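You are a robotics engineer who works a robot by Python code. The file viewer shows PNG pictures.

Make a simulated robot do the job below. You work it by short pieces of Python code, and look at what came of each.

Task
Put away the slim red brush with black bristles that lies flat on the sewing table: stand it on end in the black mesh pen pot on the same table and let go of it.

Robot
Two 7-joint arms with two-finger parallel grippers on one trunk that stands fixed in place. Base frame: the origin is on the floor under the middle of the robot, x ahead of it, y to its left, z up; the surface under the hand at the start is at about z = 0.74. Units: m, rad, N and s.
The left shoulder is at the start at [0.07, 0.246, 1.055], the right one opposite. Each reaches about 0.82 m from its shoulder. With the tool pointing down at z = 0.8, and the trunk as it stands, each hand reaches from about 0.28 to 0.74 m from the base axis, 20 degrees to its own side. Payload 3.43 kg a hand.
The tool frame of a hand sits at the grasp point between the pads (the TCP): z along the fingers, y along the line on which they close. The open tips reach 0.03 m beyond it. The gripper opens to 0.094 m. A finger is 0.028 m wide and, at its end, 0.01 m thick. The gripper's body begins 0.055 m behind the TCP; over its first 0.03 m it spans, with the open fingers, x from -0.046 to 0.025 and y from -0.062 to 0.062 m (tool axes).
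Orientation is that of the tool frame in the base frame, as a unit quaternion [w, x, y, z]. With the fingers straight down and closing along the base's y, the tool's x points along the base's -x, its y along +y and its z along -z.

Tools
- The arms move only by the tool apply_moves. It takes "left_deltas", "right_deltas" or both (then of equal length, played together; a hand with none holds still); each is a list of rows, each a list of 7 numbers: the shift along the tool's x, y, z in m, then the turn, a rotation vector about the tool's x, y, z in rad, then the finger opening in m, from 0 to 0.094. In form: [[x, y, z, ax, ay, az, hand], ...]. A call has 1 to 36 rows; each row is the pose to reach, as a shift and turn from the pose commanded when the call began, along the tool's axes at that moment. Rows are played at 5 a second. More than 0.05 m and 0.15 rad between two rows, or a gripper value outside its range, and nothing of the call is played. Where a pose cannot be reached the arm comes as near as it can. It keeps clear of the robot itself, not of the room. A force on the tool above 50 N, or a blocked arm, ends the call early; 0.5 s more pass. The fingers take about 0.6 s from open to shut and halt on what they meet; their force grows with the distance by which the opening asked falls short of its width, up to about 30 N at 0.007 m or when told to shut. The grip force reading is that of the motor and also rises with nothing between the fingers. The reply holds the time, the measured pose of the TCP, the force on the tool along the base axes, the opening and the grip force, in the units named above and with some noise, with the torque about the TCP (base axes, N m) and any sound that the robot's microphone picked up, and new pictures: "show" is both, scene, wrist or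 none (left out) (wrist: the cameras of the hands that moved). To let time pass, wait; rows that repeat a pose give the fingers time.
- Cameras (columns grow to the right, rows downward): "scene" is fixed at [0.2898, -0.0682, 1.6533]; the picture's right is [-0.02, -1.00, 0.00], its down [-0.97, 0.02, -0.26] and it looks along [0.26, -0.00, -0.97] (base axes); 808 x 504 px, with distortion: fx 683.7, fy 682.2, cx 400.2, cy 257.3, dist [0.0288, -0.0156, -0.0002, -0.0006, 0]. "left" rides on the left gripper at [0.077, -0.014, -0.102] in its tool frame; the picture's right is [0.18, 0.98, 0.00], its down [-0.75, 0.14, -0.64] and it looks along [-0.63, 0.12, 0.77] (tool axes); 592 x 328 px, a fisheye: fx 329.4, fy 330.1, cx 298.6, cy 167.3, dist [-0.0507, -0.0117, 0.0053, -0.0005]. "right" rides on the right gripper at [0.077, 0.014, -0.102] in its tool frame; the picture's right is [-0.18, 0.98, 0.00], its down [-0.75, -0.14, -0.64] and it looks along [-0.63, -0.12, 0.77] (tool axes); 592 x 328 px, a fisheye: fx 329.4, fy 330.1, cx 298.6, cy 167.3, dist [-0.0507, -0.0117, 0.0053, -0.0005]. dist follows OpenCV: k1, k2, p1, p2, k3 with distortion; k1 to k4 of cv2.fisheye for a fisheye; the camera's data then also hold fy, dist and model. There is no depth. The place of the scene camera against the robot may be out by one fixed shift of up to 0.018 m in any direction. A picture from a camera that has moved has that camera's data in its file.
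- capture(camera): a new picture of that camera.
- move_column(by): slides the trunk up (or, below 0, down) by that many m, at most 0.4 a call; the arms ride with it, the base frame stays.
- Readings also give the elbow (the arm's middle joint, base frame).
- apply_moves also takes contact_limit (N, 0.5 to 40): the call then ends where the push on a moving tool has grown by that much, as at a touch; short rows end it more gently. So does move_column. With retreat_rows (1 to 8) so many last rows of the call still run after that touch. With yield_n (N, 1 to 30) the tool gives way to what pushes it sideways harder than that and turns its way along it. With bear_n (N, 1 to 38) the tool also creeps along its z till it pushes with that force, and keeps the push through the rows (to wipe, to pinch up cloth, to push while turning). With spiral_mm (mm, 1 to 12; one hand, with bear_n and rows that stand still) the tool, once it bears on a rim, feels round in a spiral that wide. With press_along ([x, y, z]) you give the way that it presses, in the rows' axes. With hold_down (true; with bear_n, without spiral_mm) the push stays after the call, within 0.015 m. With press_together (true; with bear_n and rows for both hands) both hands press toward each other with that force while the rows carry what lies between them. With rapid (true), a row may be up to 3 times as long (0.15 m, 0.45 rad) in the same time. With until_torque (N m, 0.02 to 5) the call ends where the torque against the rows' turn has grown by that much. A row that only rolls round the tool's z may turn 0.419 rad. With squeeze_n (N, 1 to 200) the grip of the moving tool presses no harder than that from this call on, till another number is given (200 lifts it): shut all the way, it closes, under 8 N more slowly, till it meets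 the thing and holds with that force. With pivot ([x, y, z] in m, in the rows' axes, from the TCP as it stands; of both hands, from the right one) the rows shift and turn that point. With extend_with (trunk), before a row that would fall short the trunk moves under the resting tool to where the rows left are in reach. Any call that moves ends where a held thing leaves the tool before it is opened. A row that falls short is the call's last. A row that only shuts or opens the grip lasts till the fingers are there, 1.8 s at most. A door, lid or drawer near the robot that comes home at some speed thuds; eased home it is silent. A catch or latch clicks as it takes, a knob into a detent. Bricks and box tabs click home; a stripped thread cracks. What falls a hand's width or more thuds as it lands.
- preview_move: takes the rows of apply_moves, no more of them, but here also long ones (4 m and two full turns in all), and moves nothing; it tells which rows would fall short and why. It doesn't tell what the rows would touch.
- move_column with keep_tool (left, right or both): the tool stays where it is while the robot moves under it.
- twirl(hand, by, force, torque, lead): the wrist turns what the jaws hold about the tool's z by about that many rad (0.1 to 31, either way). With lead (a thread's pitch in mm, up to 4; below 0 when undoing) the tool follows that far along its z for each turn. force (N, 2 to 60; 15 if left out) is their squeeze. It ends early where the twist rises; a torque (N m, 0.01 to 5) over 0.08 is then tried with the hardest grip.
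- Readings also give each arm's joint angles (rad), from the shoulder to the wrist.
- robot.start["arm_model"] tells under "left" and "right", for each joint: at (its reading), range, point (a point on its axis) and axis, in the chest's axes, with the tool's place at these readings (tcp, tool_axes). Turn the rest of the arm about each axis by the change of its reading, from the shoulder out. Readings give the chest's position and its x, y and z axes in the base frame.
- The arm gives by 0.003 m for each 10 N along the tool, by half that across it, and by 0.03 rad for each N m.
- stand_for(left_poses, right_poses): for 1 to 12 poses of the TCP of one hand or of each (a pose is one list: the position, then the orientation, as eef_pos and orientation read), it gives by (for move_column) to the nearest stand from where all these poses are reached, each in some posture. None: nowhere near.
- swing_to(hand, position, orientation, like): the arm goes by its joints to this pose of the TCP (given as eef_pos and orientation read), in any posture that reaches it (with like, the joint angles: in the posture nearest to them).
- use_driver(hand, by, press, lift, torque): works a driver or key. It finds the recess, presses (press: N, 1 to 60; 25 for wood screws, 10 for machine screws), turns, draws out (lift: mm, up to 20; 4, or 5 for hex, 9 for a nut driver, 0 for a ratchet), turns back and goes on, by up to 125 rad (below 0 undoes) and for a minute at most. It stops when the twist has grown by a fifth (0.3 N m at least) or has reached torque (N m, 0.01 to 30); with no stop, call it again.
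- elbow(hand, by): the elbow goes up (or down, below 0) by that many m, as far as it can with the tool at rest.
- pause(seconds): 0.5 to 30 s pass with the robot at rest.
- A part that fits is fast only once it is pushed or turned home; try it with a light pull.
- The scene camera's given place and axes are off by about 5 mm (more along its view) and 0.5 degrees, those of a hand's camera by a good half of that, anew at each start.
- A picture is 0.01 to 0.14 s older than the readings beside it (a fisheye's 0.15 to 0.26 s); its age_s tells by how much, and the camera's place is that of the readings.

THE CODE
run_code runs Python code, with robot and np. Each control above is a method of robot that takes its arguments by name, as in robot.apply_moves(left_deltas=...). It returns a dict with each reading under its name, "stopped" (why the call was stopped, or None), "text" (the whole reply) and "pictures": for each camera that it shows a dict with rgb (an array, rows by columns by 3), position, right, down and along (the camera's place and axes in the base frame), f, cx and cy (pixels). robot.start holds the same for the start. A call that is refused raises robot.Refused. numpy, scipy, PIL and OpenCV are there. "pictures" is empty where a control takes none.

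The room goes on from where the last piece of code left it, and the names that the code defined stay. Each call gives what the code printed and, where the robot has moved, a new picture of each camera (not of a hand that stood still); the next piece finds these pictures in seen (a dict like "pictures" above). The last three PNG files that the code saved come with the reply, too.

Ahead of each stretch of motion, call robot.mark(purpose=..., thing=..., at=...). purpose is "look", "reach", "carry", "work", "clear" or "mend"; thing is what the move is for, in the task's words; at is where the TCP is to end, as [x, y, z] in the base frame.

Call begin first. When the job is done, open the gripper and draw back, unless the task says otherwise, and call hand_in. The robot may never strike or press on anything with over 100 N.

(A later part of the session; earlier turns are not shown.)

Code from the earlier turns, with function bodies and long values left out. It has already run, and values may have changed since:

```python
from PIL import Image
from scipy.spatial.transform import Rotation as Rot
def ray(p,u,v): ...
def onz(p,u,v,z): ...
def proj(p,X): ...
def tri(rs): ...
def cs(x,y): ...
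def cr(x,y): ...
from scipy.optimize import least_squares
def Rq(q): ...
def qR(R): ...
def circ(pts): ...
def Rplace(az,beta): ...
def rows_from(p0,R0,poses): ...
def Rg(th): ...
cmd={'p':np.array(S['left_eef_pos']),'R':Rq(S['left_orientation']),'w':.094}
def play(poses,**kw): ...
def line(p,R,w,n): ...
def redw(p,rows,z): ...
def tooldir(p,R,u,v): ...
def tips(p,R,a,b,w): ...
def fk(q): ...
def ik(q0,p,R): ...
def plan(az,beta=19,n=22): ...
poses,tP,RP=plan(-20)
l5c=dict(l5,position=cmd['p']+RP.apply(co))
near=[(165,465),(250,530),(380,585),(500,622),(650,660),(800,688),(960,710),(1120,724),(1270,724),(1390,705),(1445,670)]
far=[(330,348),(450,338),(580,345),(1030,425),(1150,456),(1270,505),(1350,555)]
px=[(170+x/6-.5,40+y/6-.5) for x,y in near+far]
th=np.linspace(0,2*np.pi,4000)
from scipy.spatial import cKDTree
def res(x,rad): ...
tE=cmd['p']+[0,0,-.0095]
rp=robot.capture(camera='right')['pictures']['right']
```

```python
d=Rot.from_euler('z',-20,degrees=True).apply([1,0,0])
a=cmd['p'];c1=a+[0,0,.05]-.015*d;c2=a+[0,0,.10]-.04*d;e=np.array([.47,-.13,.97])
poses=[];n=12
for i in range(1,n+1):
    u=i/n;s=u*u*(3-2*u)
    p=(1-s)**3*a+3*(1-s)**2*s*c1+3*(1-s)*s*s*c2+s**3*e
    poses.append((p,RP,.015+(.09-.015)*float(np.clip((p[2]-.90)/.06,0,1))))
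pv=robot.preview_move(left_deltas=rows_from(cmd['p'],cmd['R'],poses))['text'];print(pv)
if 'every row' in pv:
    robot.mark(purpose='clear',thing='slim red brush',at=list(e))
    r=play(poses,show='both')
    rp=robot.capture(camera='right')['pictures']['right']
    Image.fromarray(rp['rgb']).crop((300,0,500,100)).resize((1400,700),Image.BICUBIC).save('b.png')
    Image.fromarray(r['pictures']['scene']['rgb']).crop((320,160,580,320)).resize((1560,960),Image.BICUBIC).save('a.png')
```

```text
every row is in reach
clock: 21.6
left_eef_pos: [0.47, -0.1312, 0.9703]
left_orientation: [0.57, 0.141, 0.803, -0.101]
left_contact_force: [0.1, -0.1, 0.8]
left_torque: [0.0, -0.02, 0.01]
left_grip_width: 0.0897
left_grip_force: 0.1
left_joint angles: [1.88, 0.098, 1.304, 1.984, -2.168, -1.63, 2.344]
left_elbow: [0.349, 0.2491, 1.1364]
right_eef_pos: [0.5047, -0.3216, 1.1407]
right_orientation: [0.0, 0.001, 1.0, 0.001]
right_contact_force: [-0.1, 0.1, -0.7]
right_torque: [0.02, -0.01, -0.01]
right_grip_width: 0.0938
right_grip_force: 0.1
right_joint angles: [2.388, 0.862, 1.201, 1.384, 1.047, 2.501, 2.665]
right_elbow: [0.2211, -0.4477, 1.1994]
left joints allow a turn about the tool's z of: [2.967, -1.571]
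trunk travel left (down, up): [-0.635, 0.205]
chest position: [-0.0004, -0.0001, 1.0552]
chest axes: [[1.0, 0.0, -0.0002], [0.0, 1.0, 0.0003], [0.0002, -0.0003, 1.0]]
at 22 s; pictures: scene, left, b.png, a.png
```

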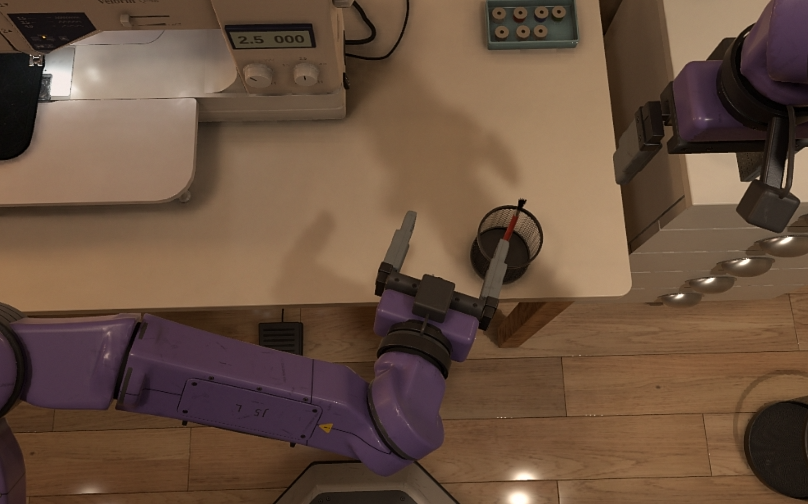

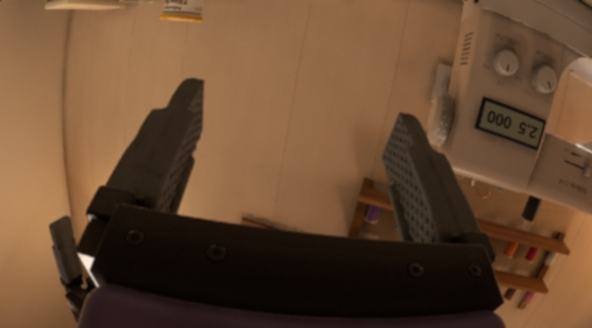

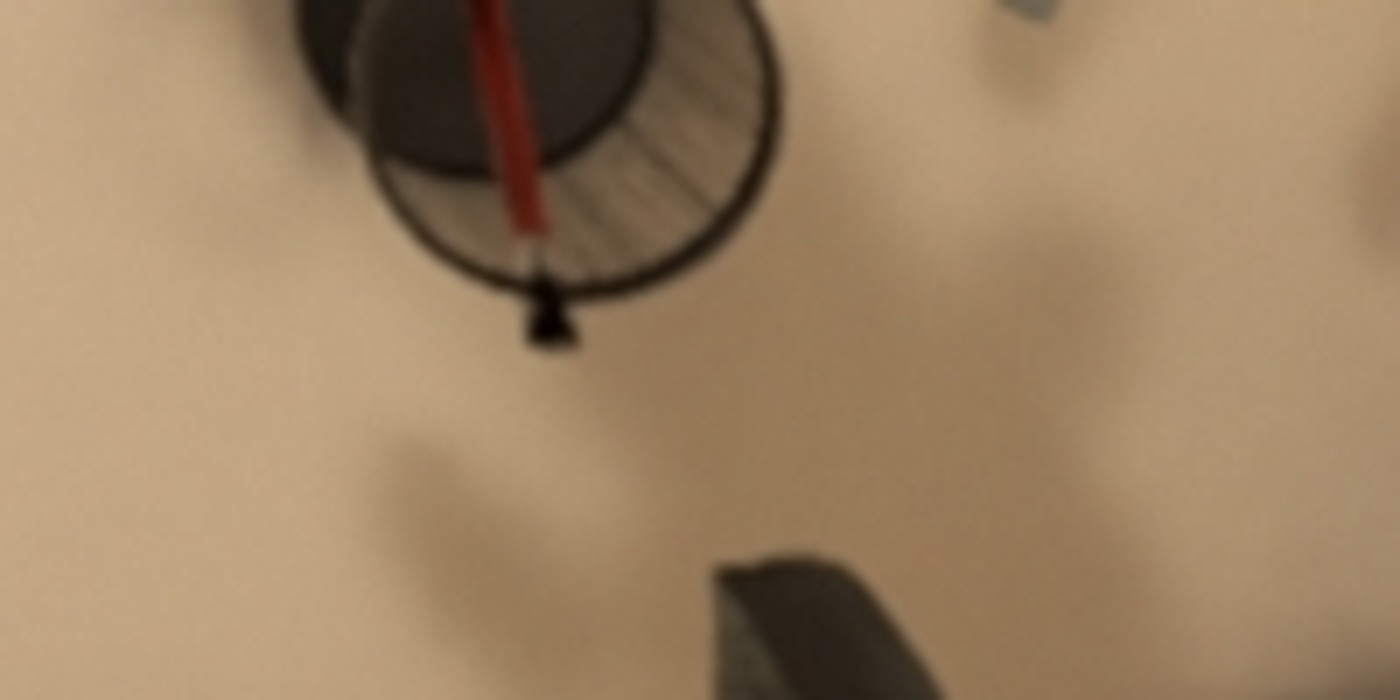

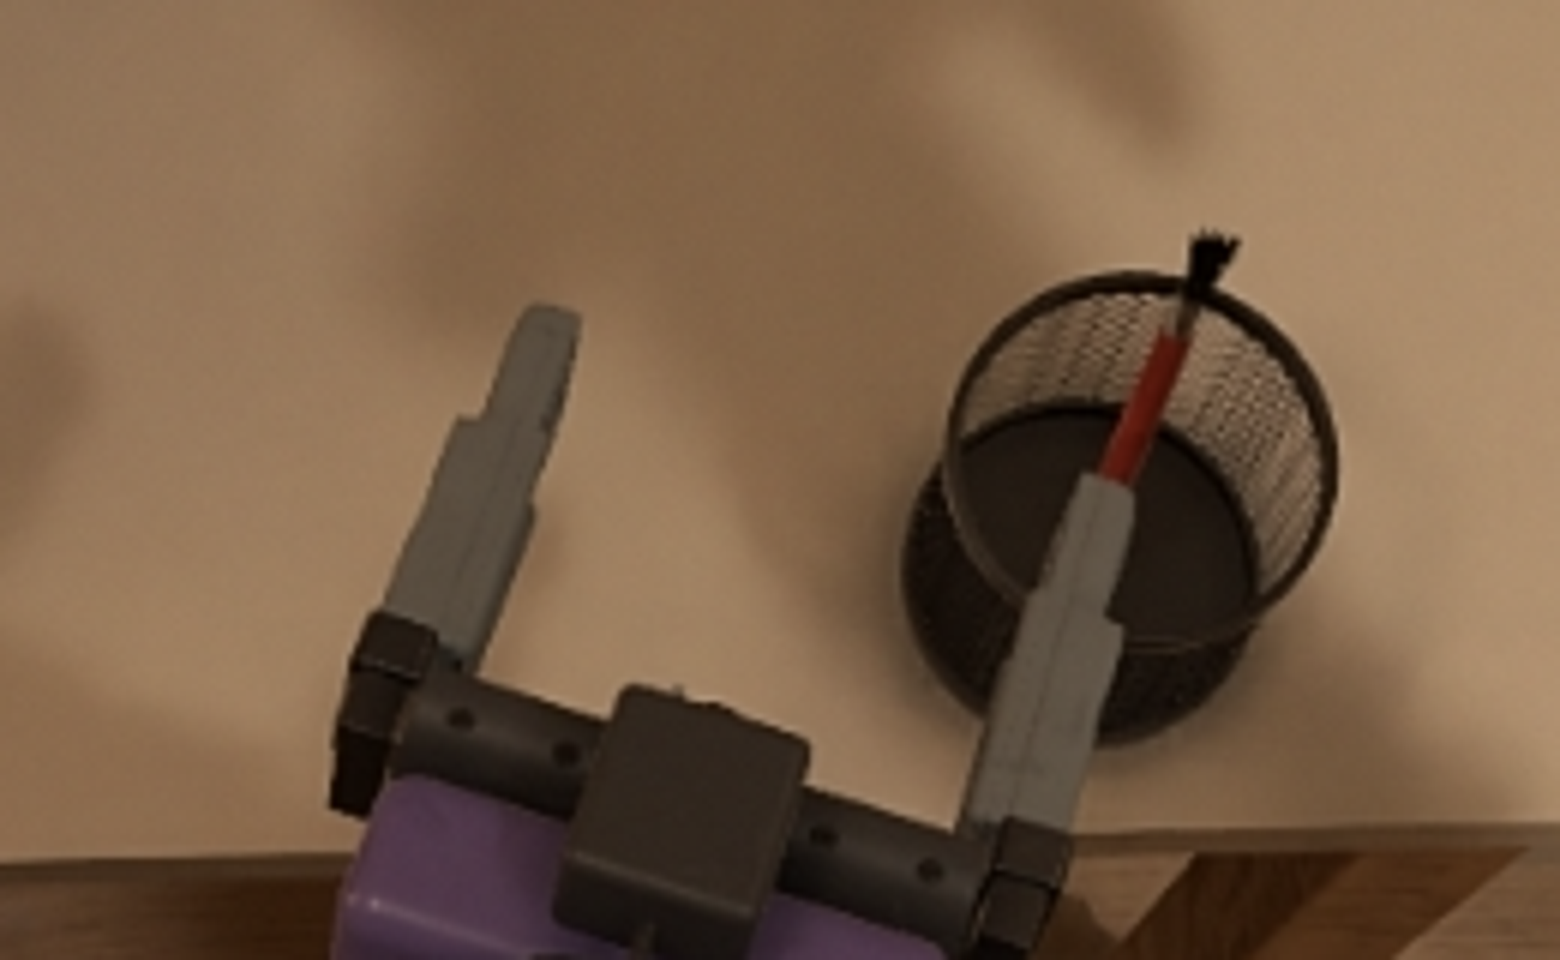

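Request:
hand_in()

```text
Handed in.
```

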